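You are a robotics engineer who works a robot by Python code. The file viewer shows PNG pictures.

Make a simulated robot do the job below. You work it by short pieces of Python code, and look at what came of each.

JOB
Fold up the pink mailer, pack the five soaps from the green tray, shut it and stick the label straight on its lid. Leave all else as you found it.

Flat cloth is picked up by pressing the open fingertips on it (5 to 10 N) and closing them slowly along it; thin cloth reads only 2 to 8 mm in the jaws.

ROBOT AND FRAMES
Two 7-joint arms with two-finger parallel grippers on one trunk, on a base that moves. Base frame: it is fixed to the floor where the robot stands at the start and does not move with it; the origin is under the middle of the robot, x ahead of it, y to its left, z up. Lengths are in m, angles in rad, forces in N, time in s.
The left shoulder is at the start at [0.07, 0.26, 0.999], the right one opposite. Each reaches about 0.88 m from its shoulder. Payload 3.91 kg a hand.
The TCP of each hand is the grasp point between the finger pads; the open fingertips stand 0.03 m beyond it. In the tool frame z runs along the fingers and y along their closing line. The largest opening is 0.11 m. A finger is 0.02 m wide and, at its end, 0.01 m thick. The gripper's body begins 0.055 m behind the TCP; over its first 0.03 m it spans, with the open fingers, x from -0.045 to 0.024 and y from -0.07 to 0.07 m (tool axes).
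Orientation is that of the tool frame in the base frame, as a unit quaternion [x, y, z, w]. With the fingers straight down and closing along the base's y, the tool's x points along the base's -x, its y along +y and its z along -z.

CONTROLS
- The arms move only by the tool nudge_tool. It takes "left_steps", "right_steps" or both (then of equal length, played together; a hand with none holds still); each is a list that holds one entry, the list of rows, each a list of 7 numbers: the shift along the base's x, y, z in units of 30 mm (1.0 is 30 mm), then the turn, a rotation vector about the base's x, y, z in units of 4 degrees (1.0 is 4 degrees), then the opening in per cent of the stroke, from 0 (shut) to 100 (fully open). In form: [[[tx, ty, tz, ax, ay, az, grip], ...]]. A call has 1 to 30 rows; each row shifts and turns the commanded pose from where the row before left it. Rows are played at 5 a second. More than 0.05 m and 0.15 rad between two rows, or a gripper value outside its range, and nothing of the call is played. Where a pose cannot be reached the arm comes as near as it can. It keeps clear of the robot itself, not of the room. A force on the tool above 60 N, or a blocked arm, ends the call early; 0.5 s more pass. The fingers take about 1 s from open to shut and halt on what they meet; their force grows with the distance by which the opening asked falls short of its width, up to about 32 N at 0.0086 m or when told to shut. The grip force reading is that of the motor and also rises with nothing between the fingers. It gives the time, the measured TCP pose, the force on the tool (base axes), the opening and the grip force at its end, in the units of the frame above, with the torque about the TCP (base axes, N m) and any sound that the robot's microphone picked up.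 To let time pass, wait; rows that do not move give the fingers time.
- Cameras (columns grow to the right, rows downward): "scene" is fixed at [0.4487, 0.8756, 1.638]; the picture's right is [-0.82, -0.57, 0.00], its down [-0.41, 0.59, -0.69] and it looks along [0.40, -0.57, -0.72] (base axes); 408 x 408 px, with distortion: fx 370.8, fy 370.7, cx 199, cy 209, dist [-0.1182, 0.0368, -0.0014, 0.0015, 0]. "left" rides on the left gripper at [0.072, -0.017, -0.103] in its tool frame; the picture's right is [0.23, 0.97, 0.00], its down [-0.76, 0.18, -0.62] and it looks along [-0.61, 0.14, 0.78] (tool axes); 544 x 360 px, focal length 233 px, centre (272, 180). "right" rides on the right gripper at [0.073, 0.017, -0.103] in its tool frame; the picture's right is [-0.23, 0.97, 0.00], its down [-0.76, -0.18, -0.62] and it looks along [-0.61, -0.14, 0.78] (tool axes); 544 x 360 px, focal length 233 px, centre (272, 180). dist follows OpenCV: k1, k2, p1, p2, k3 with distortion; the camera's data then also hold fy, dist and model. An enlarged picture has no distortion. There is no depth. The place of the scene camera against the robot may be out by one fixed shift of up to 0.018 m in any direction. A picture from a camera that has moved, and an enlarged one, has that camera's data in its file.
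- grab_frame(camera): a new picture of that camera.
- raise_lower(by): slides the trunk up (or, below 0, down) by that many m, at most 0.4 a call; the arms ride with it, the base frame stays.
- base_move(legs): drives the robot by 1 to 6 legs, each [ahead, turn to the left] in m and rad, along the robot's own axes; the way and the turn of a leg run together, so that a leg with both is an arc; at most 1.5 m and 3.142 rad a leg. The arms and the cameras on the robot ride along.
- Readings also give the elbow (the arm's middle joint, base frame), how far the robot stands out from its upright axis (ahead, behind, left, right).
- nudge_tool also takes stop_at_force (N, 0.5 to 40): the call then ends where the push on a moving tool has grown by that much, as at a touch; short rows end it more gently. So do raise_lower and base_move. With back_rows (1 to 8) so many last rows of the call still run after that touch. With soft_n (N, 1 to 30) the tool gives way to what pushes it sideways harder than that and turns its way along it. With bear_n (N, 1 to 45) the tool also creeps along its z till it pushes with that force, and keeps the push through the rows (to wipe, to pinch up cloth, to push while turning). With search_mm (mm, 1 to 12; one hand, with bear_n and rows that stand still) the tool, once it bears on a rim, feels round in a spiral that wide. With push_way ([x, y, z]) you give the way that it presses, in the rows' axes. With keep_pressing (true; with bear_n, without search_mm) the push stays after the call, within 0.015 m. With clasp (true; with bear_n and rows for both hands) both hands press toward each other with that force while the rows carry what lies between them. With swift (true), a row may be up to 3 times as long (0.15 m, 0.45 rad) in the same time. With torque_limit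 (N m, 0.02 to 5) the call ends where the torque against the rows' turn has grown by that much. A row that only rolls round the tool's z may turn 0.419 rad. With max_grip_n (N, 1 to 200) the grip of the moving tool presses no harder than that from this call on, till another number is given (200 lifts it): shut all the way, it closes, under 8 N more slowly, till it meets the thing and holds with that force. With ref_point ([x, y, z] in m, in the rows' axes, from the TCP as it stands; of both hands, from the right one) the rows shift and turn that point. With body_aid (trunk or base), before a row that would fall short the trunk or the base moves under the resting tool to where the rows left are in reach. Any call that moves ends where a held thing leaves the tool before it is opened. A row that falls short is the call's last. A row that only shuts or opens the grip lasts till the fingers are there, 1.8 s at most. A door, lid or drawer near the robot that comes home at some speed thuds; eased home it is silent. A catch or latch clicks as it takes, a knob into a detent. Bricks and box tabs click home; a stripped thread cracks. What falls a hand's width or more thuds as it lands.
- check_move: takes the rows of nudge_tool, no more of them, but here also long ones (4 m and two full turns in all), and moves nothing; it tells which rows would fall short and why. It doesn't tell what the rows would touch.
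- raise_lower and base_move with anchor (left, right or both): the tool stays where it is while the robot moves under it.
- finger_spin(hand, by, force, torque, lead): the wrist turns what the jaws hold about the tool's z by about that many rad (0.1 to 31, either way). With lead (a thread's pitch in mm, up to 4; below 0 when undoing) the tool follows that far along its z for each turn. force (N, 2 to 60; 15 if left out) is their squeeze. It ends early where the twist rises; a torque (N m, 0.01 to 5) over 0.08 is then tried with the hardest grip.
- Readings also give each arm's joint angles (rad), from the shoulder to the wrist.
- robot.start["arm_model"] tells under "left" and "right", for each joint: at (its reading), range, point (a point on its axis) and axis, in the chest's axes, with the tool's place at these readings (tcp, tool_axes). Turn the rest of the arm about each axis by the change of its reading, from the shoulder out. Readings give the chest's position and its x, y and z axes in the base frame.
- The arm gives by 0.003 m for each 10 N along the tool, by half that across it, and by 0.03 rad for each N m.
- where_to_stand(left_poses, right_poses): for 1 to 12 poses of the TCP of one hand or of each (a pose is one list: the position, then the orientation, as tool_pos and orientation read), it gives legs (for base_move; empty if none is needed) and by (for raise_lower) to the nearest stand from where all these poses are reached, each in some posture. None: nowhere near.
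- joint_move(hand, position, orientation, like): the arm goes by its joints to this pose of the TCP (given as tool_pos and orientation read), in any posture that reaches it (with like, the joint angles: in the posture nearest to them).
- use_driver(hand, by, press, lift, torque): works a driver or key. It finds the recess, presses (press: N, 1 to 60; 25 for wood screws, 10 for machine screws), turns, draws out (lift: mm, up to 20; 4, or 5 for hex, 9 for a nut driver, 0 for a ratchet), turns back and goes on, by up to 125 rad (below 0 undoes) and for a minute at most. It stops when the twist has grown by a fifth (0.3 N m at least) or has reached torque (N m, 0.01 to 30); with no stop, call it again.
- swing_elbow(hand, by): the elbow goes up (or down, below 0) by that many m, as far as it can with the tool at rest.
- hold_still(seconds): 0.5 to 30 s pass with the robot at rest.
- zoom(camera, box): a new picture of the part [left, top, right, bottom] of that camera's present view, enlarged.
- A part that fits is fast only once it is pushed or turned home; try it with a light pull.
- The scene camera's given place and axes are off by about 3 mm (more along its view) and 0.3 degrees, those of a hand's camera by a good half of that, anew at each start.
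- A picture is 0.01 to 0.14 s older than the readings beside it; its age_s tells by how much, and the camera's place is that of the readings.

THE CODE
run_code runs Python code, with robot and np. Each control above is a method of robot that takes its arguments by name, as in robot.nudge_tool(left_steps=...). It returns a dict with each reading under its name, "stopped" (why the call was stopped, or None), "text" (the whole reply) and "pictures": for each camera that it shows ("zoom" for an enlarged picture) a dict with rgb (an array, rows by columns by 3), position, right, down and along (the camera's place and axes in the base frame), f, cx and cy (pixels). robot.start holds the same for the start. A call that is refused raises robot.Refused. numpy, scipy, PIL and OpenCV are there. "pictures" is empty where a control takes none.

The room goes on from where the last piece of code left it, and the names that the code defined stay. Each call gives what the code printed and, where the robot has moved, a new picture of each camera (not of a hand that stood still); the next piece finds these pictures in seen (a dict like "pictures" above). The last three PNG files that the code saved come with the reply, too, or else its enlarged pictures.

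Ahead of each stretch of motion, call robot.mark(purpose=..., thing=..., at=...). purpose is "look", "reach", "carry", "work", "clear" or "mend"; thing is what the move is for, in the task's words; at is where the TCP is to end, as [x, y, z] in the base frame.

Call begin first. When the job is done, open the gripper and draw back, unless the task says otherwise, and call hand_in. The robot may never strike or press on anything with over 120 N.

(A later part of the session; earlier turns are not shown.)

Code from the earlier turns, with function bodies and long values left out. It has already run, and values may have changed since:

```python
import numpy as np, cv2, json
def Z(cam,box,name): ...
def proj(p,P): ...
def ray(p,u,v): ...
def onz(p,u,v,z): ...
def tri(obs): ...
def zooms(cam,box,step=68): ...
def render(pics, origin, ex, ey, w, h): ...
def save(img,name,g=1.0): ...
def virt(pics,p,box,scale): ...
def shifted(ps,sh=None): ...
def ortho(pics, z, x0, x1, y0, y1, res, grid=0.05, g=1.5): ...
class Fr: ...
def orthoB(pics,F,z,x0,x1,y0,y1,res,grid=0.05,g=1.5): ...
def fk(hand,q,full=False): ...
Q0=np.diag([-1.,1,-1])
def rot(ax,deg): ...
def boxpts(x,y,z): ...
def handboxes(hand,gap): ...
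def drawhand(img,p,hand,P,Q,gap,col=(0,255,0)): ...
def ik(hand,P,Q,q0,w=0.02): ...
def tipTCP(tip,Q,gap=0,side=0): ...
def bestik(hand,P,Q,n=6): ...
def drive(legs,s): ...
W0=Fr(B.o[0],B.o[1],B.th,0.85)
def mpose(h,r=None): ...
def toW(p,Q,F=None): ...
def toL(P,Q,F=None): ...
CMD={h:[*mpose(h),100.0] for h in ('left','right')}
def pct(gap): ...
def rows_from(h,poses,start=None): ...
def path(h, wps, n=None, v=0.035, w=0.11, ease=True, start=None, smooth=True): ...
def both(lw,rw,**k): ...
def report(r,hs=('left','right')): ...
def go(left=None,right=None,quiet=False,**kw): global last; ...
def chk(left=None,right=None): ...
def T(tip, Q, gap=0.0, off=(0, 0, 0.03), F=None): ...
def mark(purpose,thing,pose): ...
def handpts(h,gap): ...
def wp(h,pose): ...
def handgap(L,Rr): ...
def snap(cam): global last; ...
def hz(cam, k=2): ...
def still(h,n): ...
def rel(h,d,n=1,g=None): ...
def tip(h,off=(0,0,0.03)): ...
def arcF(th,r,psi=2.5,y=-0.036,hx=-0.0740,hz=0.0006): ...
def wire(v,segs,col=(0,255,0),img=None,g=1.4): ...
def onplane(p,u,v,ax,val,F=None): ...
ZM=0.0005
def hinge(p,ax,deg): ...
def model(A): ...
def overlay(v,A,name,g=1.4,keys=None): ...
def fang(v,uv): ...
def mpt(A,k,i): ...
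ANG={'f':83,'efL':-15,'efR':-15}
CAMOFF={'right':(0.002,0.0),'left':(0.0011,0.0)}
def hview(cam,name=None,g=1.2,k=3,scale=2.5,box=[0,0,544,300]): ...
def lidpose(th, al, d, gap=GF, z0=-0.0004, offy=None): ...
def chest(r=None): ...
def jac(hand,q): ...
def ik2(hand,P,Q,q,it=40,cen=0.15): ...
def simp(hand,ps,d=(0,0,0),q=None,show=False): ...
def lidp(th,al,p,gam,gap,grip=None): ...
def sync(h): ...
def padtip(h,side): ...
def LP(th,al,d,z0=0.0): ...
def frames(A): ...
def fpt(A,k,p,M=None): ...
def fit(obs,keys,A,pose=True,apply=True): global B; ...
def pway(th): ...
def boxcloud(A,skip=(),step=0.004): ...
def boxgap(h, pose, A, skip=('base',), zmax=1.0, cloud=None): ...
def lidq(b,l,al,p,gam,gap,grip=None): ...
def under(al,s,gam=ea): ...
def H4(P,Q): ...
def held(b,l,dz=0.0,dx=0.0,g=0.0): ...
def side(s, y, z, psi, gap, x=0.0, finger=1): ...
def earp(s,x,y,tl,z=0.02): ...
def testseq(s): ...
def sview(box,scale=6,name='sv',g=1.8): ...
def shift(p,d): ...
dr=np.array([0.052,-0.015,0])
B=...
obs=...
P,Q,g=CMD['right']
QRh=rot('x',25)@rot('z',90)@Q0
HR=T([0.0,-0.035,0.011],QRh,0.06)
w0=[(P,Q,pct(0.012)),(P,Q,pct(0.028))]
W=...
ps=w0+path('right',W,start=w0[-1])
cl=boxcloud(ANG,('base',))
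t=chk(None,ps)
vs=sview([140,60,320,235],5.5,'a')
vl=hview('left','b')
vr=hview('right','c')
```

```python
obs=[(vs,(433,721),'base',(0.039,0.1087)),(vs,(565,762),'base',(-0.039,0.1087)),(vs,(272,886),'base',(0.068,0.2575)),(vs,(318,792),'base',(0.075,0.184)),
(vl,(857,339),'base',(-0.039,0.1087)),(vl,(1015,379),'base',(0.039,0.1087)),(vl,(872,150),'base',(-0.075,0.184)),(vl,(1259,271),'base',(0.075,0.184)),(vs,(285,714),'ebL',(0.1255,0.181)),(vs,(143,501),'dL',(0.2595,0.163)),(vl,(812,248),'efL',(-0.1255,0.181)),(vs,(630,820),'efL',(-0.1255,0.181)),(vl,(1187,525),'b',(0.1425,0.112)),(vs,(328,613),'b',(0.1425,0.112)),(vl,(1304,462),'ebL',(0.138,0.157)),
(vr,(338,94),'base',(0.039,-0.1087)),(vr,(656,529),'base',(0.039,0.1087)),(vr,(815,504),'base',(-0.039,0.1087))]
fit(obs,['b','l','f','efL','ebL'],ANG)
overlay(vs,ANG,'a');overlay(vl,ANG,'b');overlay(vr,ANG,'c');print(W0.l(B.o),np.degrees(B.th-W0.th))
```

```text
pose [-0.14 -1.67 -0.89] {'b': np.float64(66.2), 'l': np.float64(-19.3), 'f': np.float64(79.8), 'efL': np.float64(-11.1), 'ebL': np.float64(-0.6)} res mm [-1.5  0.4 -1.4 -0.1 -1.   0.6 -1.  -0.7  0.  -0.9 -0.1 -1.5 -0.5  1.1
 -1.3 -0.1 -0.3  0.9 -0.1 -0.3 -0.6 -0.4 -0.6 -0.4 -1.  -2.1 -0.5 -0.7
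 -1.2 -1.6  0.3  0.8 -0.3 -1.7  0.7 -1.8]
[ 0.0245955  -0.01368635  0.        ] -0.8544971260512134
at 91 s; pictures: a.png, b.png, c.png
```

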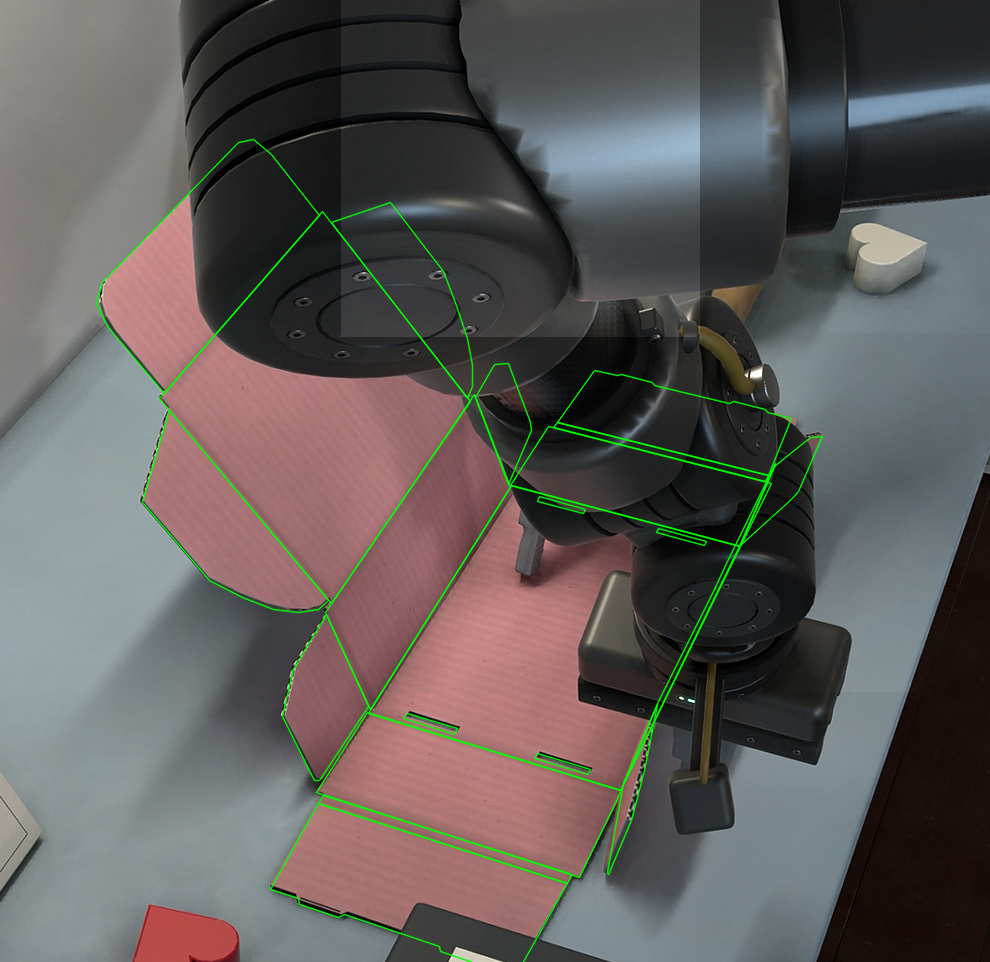

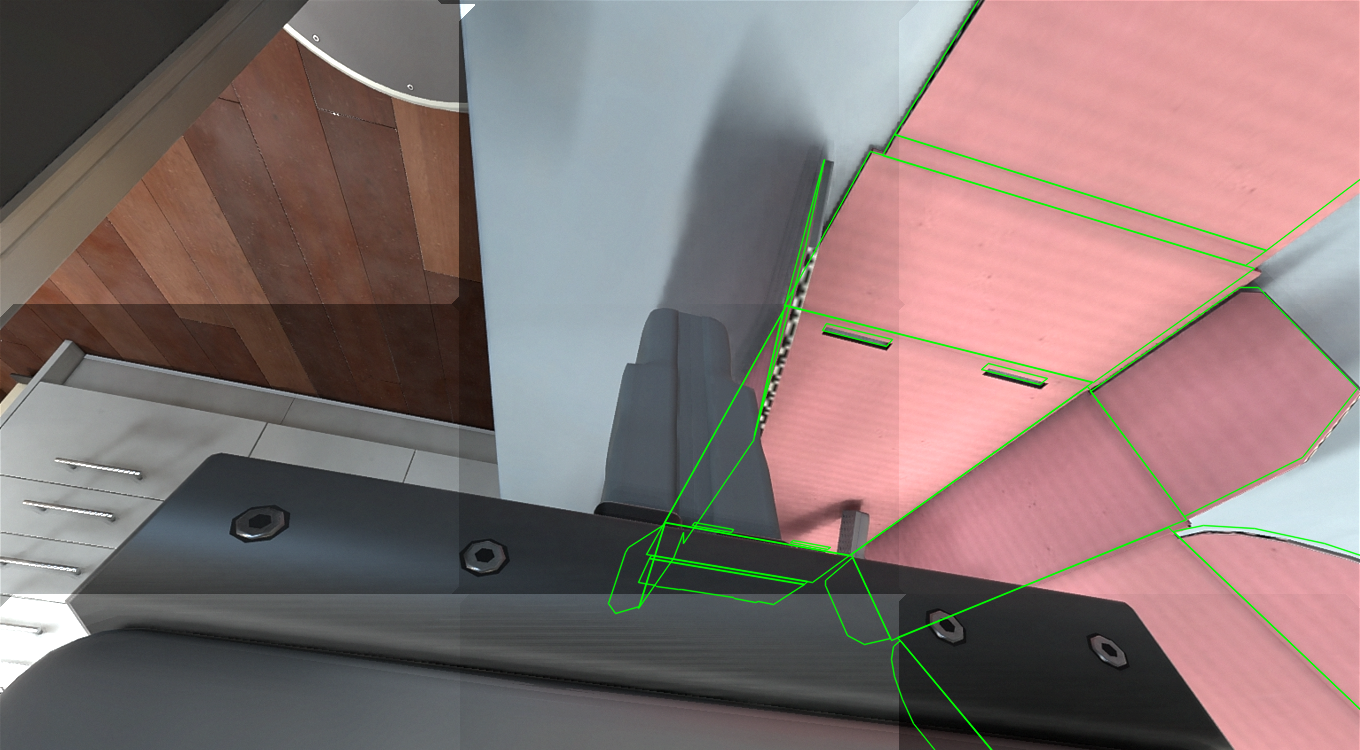

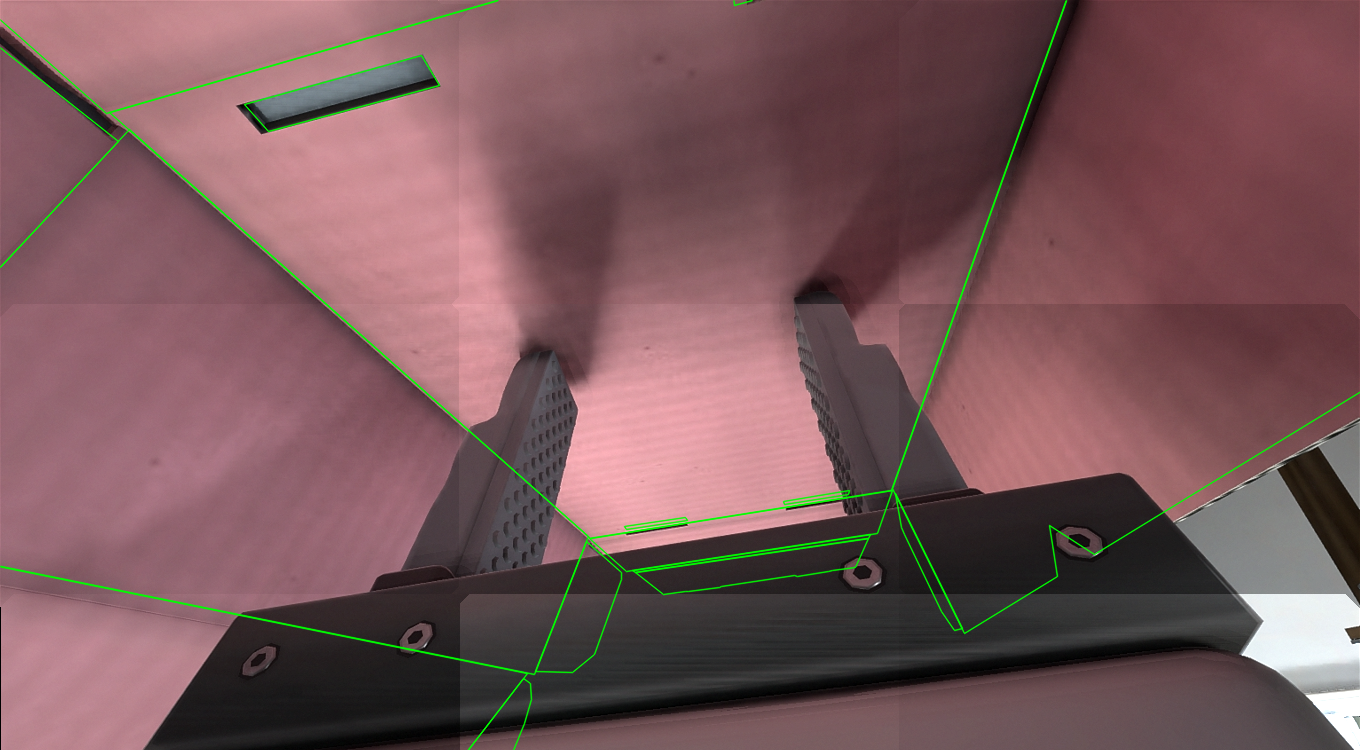

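```python
def earpose(s,w,phi,wall,tl,u=0.024,rho=0.052,off=0.0135,yaw=90):
    n='L' if s>0 else 'R';sx=-1 if w=='f' else 1
    A=dict(ANG);A[w]=wall;A['e'+w+n]=phi
    p=fpt(A,'e'+w+n,(sx*(0.0745+u),s*(0.112+rho),ZM-off))
    return T(p,rot('x',-s*tl)@rot('z',-s*yaw)@Q0),A
EF=[(-12,80,20,0.022,0.022),(10,86,20,0.022,0.0135),(35,88,20,0.022,0.0135),(60,85,20,0.022,0.0135),(85,80,20,0.022,0.0125),(110,78,20,0.022,0.0135),(135,75,20,0.022,0.0135)]
W=[earpose(1,'f',a,b,c,u,0.052,o) for a,b,c,u,o in EF]
for p,A in W: print(B.l(p[0]+p[1]@[0,0,0.03]).round(3),boxgap('left',p,A,zmax=-0.03),round(handgap(p,CMD['right']),3),round(wp('left',p)[(W0.l(wp('left',p))[:,1]>0.27)][:,2].min()-0.85,3) if (W0.l(wp('left',p))[:,1]>0.27).any() else None)
sync('left')
pre=shift(W[0][0],[-0.004,0,0.035])
ps=path('left',[pre,W[0][0]],v=0.025)
ps2=path('left',[w[0] for w in W[1:]],v=0.017,start=ps[-1])
print(len(ps),len(ps2),simp('left',ps+ps2)[:2]);t=chk(ps+ps2,None)
if t.startswith('every'):
    mark('work','front left ear of the pink mailer',ps2[-1])
    r=go(ps+ps2+ps2[-1:],None)
    ANG.update(efL=135,f=75)
    vs=sview([140,120,300,235],7,'-');vl=hview('left');overlay(vs,ANG,'a');overlay(vl,ANG,'b')
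```

```text
[-0.11   0.158  0.017] (29, 2) 0.185 0.097
[-0.08   0.166  0.022] (34, 2) 0.185 0.102
[-0.057  0.162  0.023] (37, 2) 0.179 0.103
[-0.038  0.15   0.026] (39, 6) 0.167 0.115
[-0.028  0.129  0.031] (39, 6) 0.147 None
[-0.027  0.107  0.033] (39, 6) 0.125 None
[-0.035  0.085  0.034] (39, 6) 0.104 None
5 11 (np.float64(0.0), np.float64(0.392))
every row is in reach
L tcp [-0.034   0.0946  0.0637] err mm [ 1.4 -0.4  1.8] rot err [-0.1 -0.   0.2] F [-0.2  1.6 -0.1] T [ 0.04 -0.01 -0.01] gap 0.0002 24.9 q [ 1.27  0.4  -2.08  1.74 -0.64 -0.25  1.19]
   None ['t: 95.6', "left joints allow a turn about the tool's z of: [4.363, -2.094]"]
at 96 s; pictures: scene, left, left.png, a.png, b.png
```

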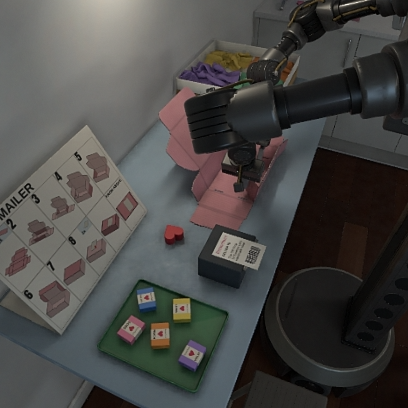

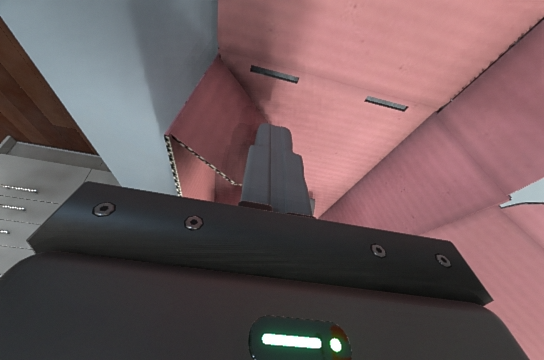

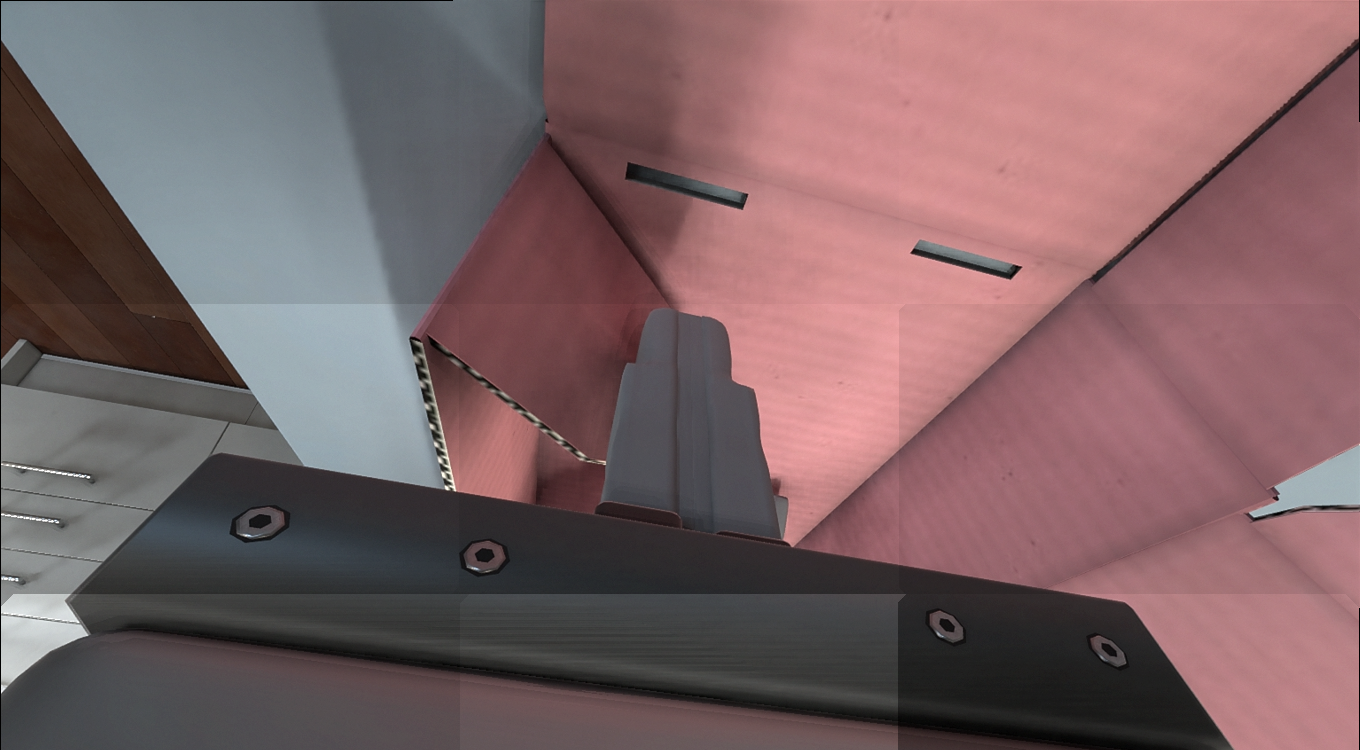

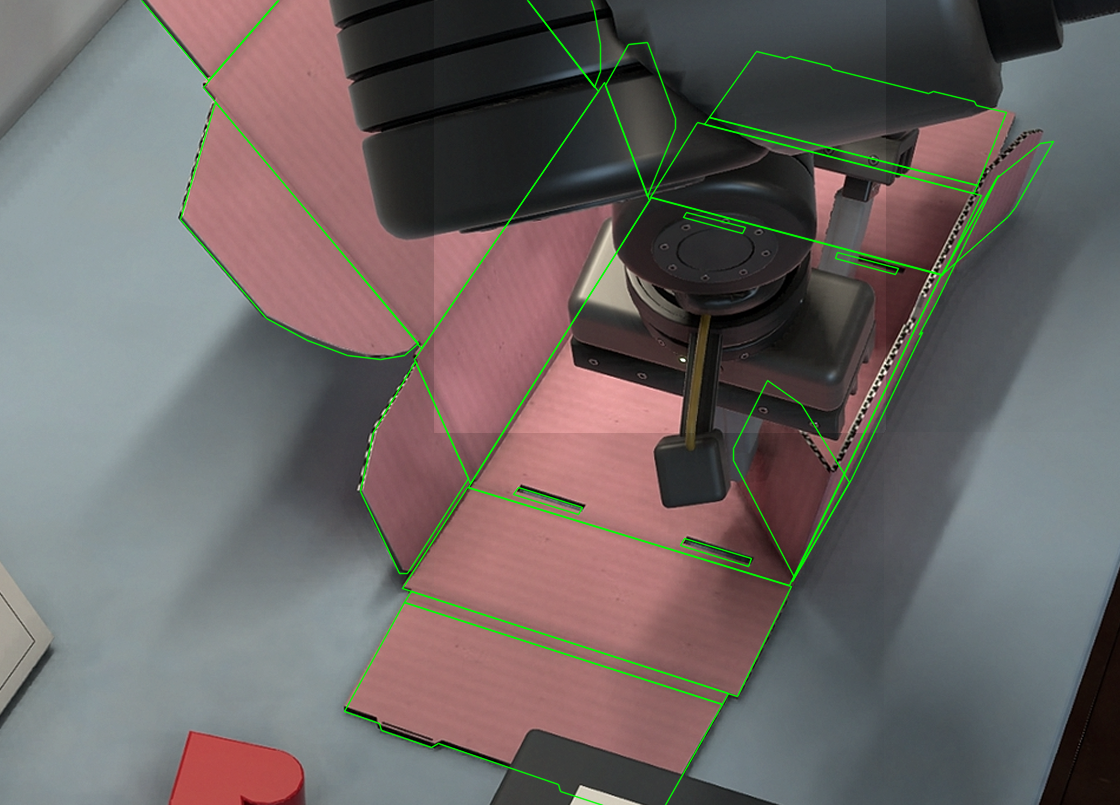

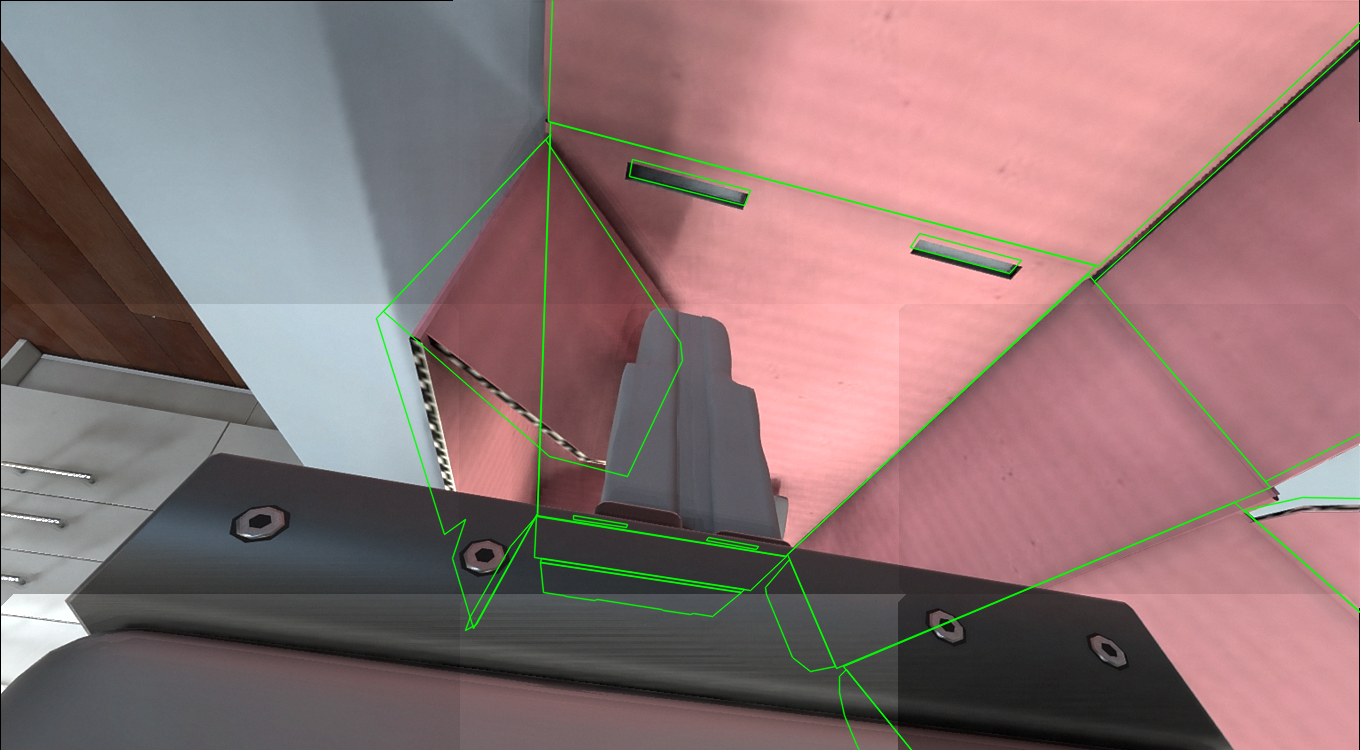

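```python
ANG.update(efL=72,f=80)
EB=[(-1,66,35,0.030,0.032),(12,78,35,0.028,0.0135),(35,82,33,0.028,0.0135),(60,78,30,0.026,0.0135),(85,72,27,0.022,0.0125),(110,68,24,0.022,0.0135),(136,66,22,0.022,0.0135)]
WB=[earpose(1,'b',a,b,c,u,0.053,o) for a,b,c,u,o in EB]
for p,A in WB: print(B.l(p[0]+p[1]@[0,0,0.03]).round(3),boxgap('left',p,A,zmax=-0.03),round(handgap(p,CMD['right']),3),round(wp('left',p)[(W0.l(wp('left',p))[:,1]>0.27)][:,2].min()-0.85,3) if (W0.l(wp('left',p))[:,1]>0.27).any() else None)
print(boxgap('left',WB[0][0],ANG))
Wt=[W[5][0],W[4][0],earp(1,-0.012,0.162,22,0.034),earp(1,0.05,0.205,28,0.036),earp(1,0.105,0.21,33,0.032),earp(1,0.128,0.19,35,0.028)]
ps=path('left',Wt,v=0.024)
cl=boxcloud(ANG,('base',));print([boxgap('left',p,ANG,cloud=cl)[0] for p in ps],simp('left',ps+[w[0] for w in WB])[:2])
print([round(wp('left',p)[(W0.l(wp('left',p))[:,1]>0.27)][:,2].min()-0.85,3) if (W0.l(wp('left',p))[:,1]>0.27).any() else None for p in ps])
t=chk(ps+[w[0] for w in WB],None)
if t.startswith('every'):
    mark('reach','back left ear of the pink mailer',ps[-1])
    r=go(ps,None)
    vs=sview([140,120,300,235],7,'-');vl=hview('left');overlay(vs,ANG,'a');overlay(vl,ANG,'b')
```

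```text
[0.117 0.164 0.015] (22, 9) 0.193 0.058
[0.082 0.167 0.027] (26, 9) 0.187 0.071
[0.059 0.163 0.031] (26, 8) 0.181 0.08
[0.042 0.15  0.034] (29, 8) 0.168 0.09
[0.032 0.129 0.037] (44, 8) 0.148 0.132
[0.032 0.107 0.041] (45, 2) 0.126 None
[0.041 0.083 0.04 ] (40, 8) 0.103 None
(6, 5)
[5, -7, -1, 18, 30, 31, 31, 26, 22, 21, 21, 23] (np.float64(0.0), np.float64(0.475))
[None, None, np.float64(0.143), np.float64(0.11), np.float64(0.106), np.float64(0.103), np.float64(0.099), np.float64(0.094), np.float64(0.087), np.float64(0.08), np.float64(0.074), np.float64(0.072)]
every row is in reach
L tcp [0.1269 0.2081 0.0542] err mm [-1.1  0.9  1.6] rot err [0.2 0.2 0.3] F [-0.2  0.2 -0.8] T [-0.02 -0.03 -0.01] gap 0.0002 25.2 q [ 1.22  0.45 -2.04  0.98 -0.48  0.53  0.75]
   None ['t: 98.4', "left joints allow a turn about the tool's z of: [4.189, -3.316]"]
at 98 s; pictures: scene, left, left.png, a.png, b.png
```

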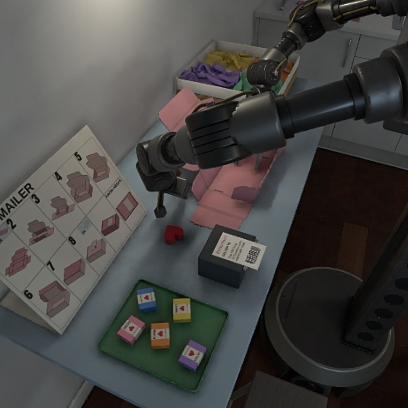

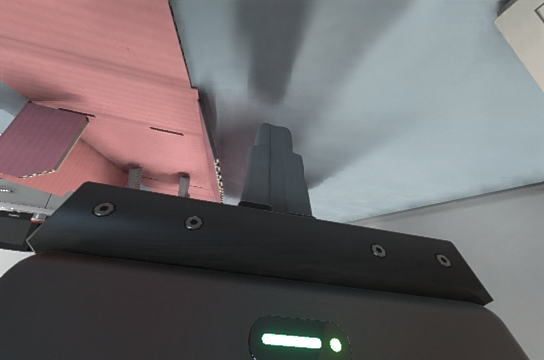

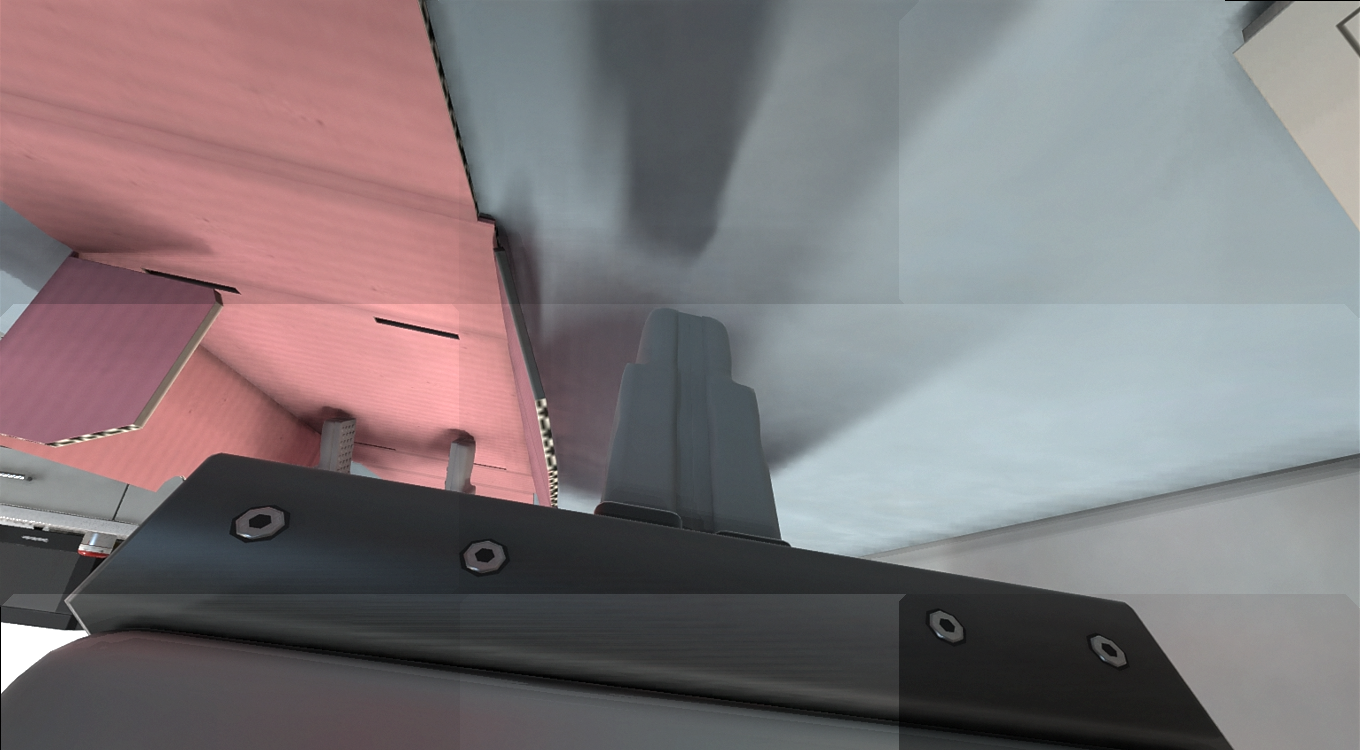

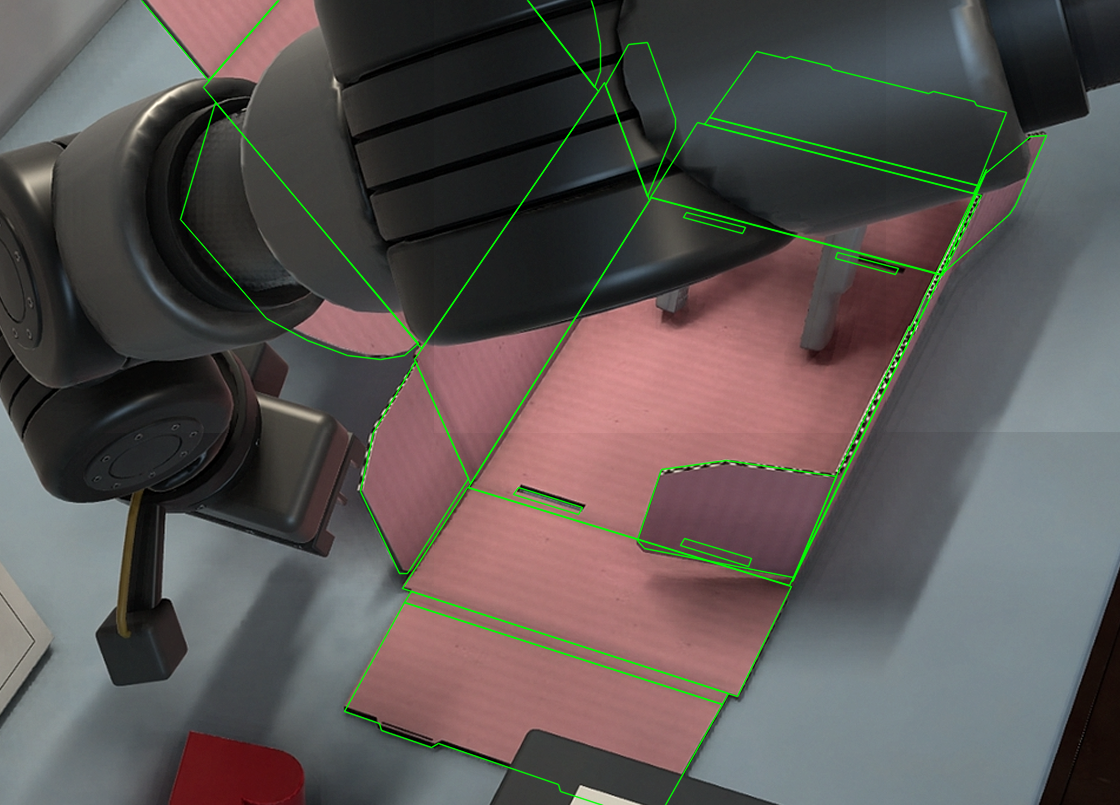

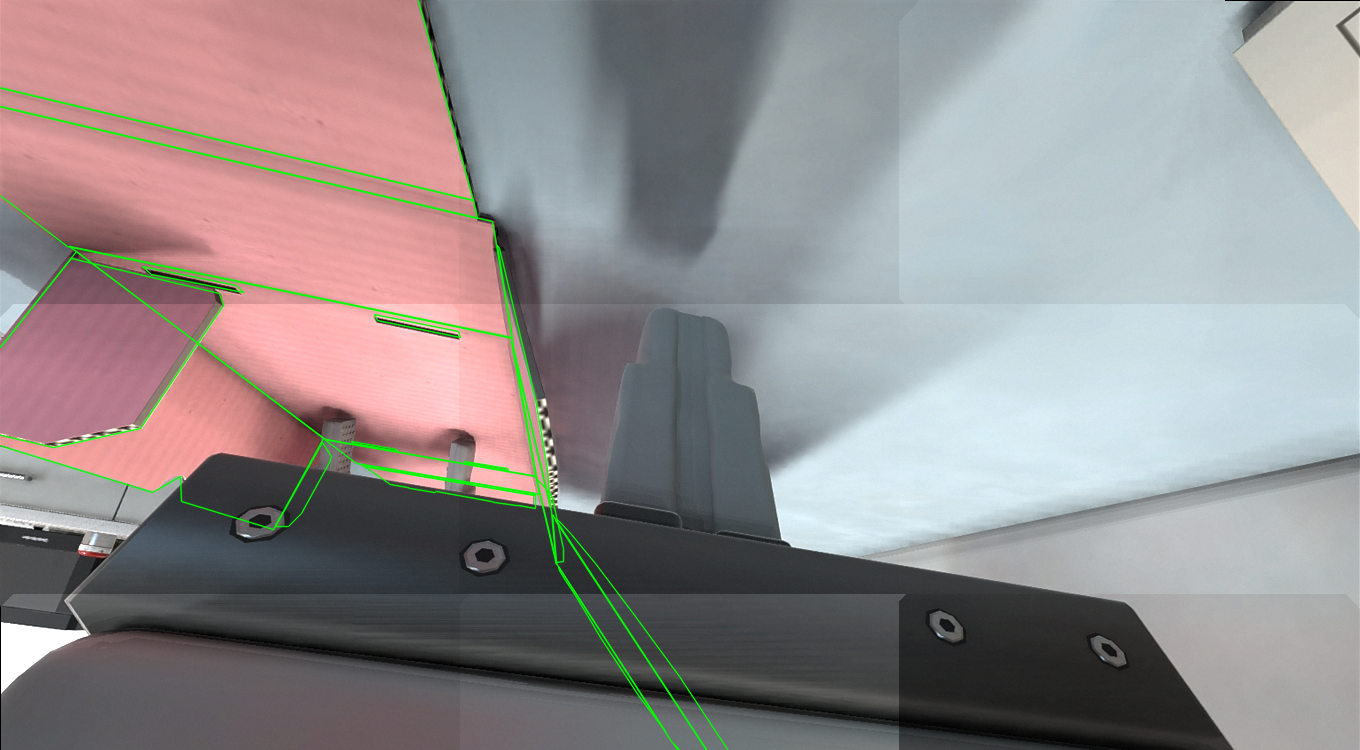

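```python
ps=path('left',[earp(1,0.118,0.168,35,0.024)]+[w[0] for w in WB[1:]],v=0.017)
t=chk(ps,None)
if t.startswith('every'):
    mark('work','back left ear of the pink mailer',ps[-1])
    r=go(ps+ps[-1:],None)
    ANG.update(ebL=136)
    vs=sview([140,120,300,235],7,'-');vl=hview('left');overlay(vs,ANG,'a');overlay(vl,ANG,'b')
```

```text
every row is in reach
L tcp [0.0413 0.0943 0.0681] err mm [ 0.3 -0.2  0.8] rot err [-0.1  0.   0.3] F [-1.1  0.7  0. ] T [ 0.03 -0.02  0.01] gap 0.0002 24.8 q [ 1.29  0.35 -2.04  1.47 -0.64 -0.03  1.08]
   None ['t: 101.4', "left joints allow a turn about the tool's z of: [4.363, -2.269]"]
at 101 s; pictures: scene, left, left.png, a.png, b.png
```

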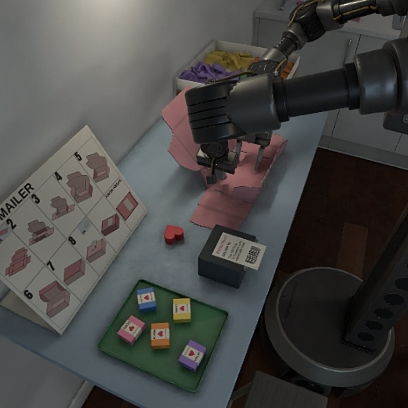

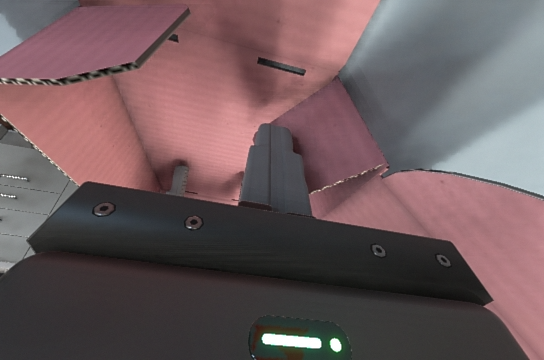

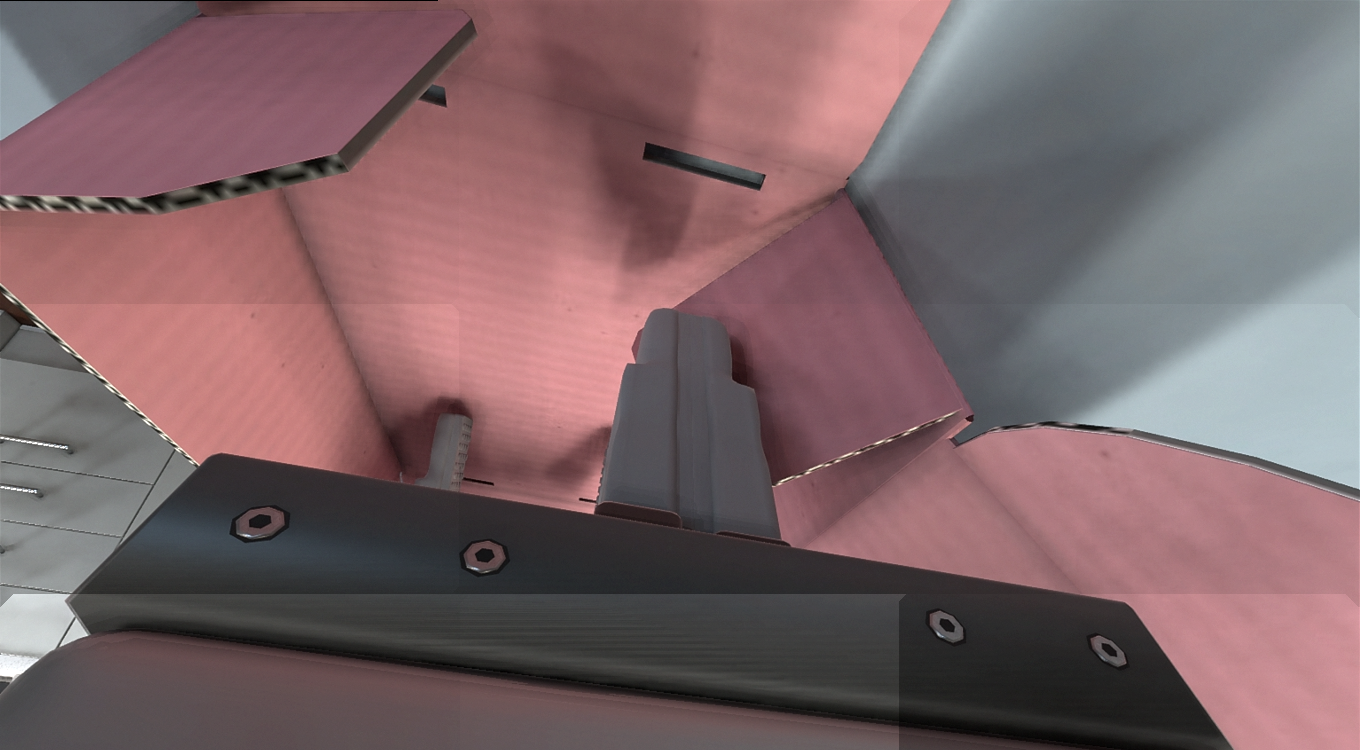

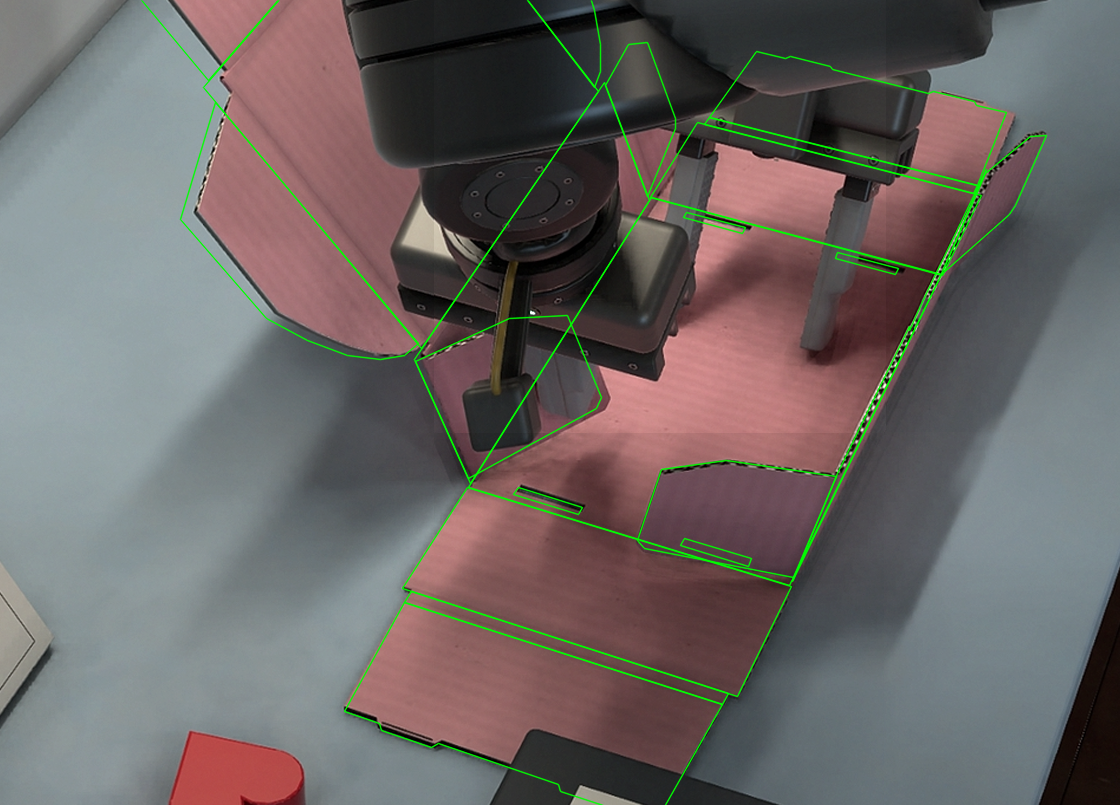

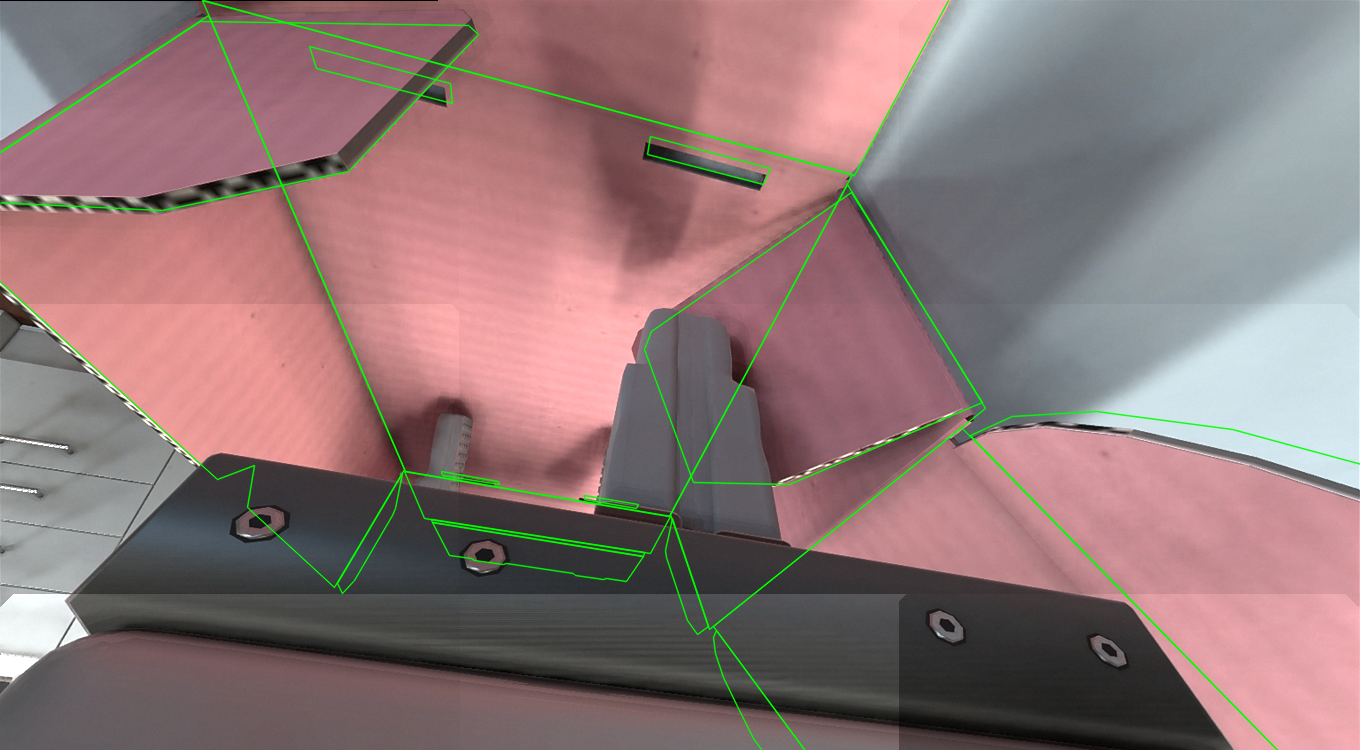

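```python
ANG.update(ebL=74,b=67,l=-17)
GS=0.086
Wt=[WB[5][0],WB[4][0],T([0.03,0.162,0.045],rot('x',-22)@rot('z',-78)@Q0,0.0),T([0.008,0.205,0.05],rot('x',-10)@rot('z',-35)@Q0,0.04),side(1,0.2645,0.022,3,GS),side(1,0.2640,0.007,3,GS)]
ps=path('left',Wt,v=0.022,w=0.13)
cl=boxcloud(ANG,('base',));print([boxgap('left',p,ANG,cloud=cl)[0] for p in ps],simp('left',ps))
t=chk(ps,None)
if t.startswith('every'):
    mark('reach','left side wall of the pink mailer',ps[-1])
    r=go(ps,None)
    vs=sview([140,120,300,235],7,'-');vl=hview('left');overlay(vs,ANG,'a');overlay(vl,ANG,'b');print(padtip('left',1))
```

```text
[7, -6, -3, 12, 24, 32, 38, 43, 44, 44, 44, 42, 38, 33, 26, 17, 9] (np.float64(0.0), np.float64(0.296), array([ 1.03156534,  0.54300666, -1.62028371,  1.53952743, -1.16307661,
       -0.4106598 ,  2.46995838]))
every row is in reach
L tcp [-0.      0.223   0.0411] err mm [-0.   0.4  1.9] rot err [ 0.2 -0.2 -0. ] F [ 0.3 -0.1  0.8] T [-0.01  0.01 -0.03] gap 0.0861 0.2 q [ 1.18  0.52 -1.89  1.57 -1.   -0.31  2.57]
   None ['t: 105.2', "left joints allow a turn about the tool's z of: [5.76, -0.524]"]
[1.10970126e-04 2.64534803e-01 9.04595484e-03]
at 105 s; pictures: scene, left, left.png, a.png, b.png
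```

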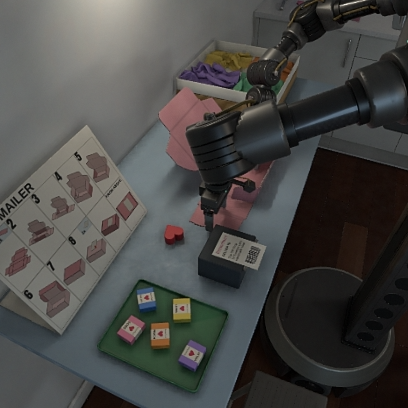

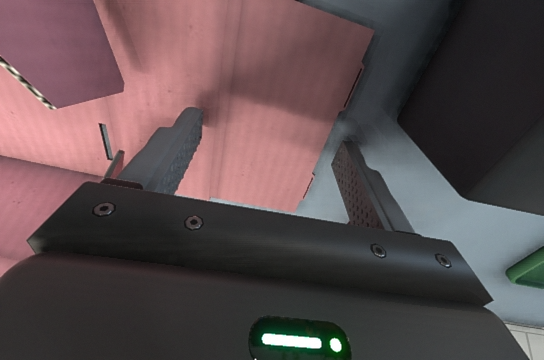

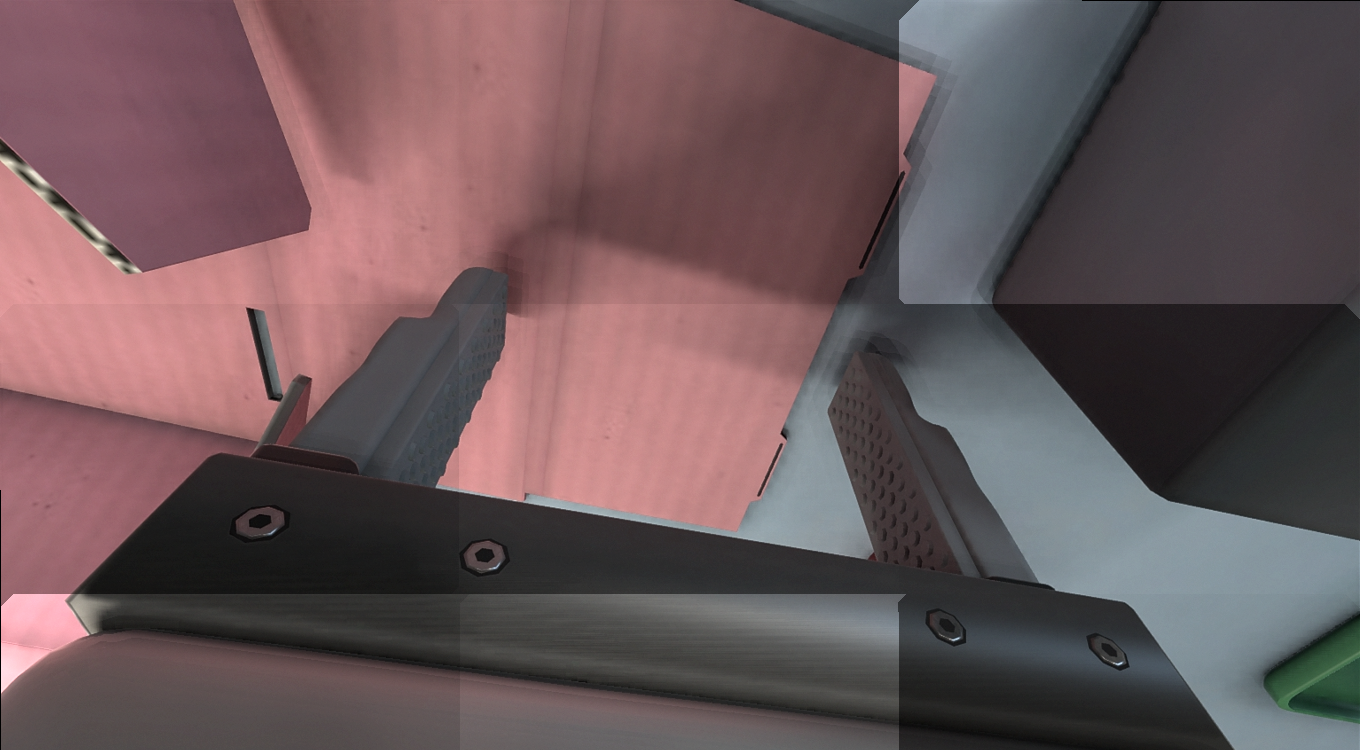

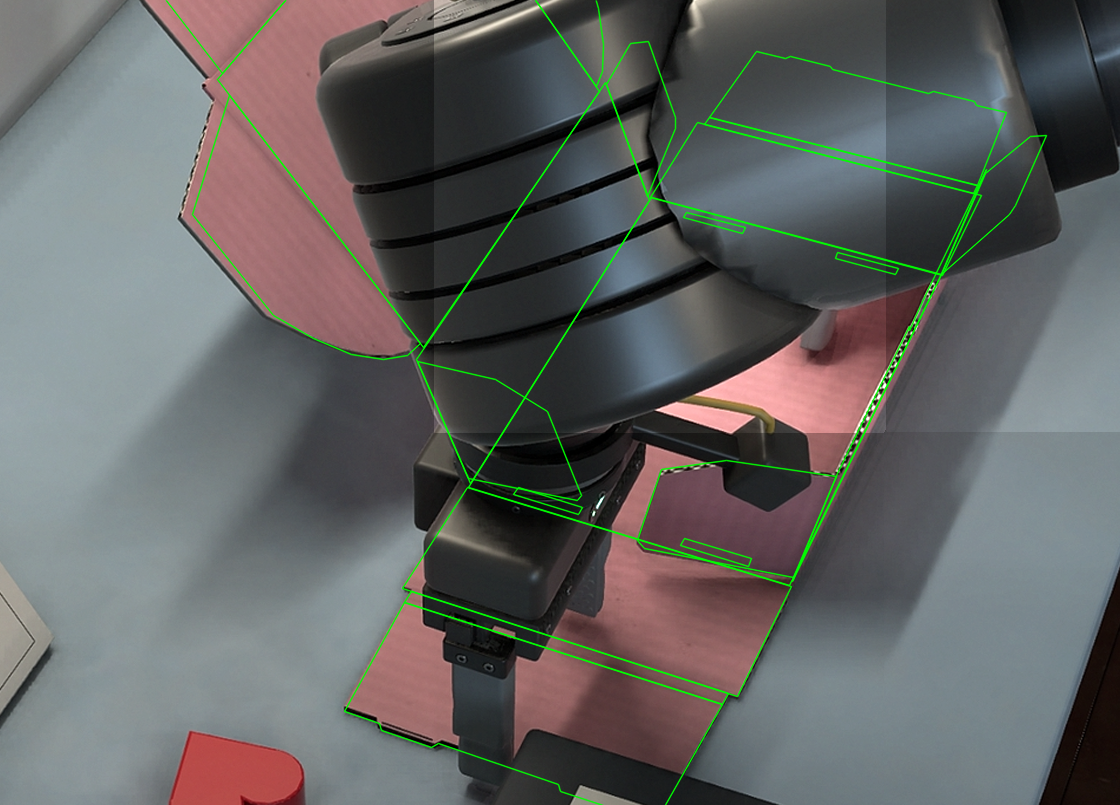

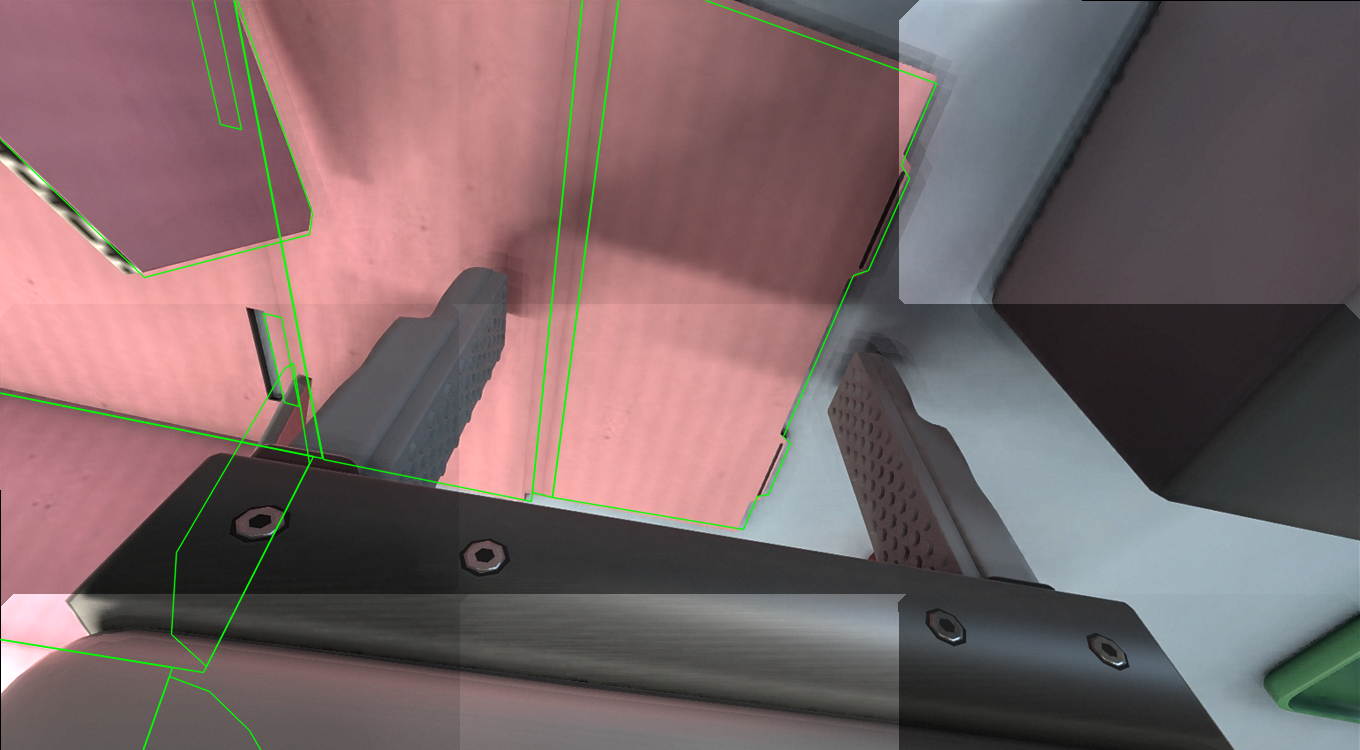

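```python
CAMOFF['left']=(0.001,0.0);ANG.update(b=66,l=-19,ebL=73)
sync('left');CMD['left'][1]=side(1,0.26,0,3,GS)[1]
ps=[side(1,y,z,3,GS) for y,z in ((0.2638,0.005),(0.263,0.0015),(0.2615,-0.0006),(0.259,-0.0012),(0.2565,-0.0012),(0.255,-0.0012),(0.255,-0.0012))]
mark('work','left side wall of the pink mailer',ps[-1])
r=go(ps,None);print(padtip('left',1))
```

```text
L tcp [0.0016 0.2158 0.0311] err mm [1.6 2.1 0.1] rot err [ 1.5 -0.2 -0. ] F [-0.4  6.2  5.9] T [ 0.46  0.08 -0.05] gap 0.0871 2.3 q [ 1.16  0.48 -1.89  1.53 -1.01 -0.32  2.58]
   None ['t: 106.7', "left joints allow a turn about the tool's z of: [5.76, -0.524]"]
[ 1.68472405e-03  2.58509287e-01 -4.16177947e-05]
at 107 s; pictures: scene, left
```

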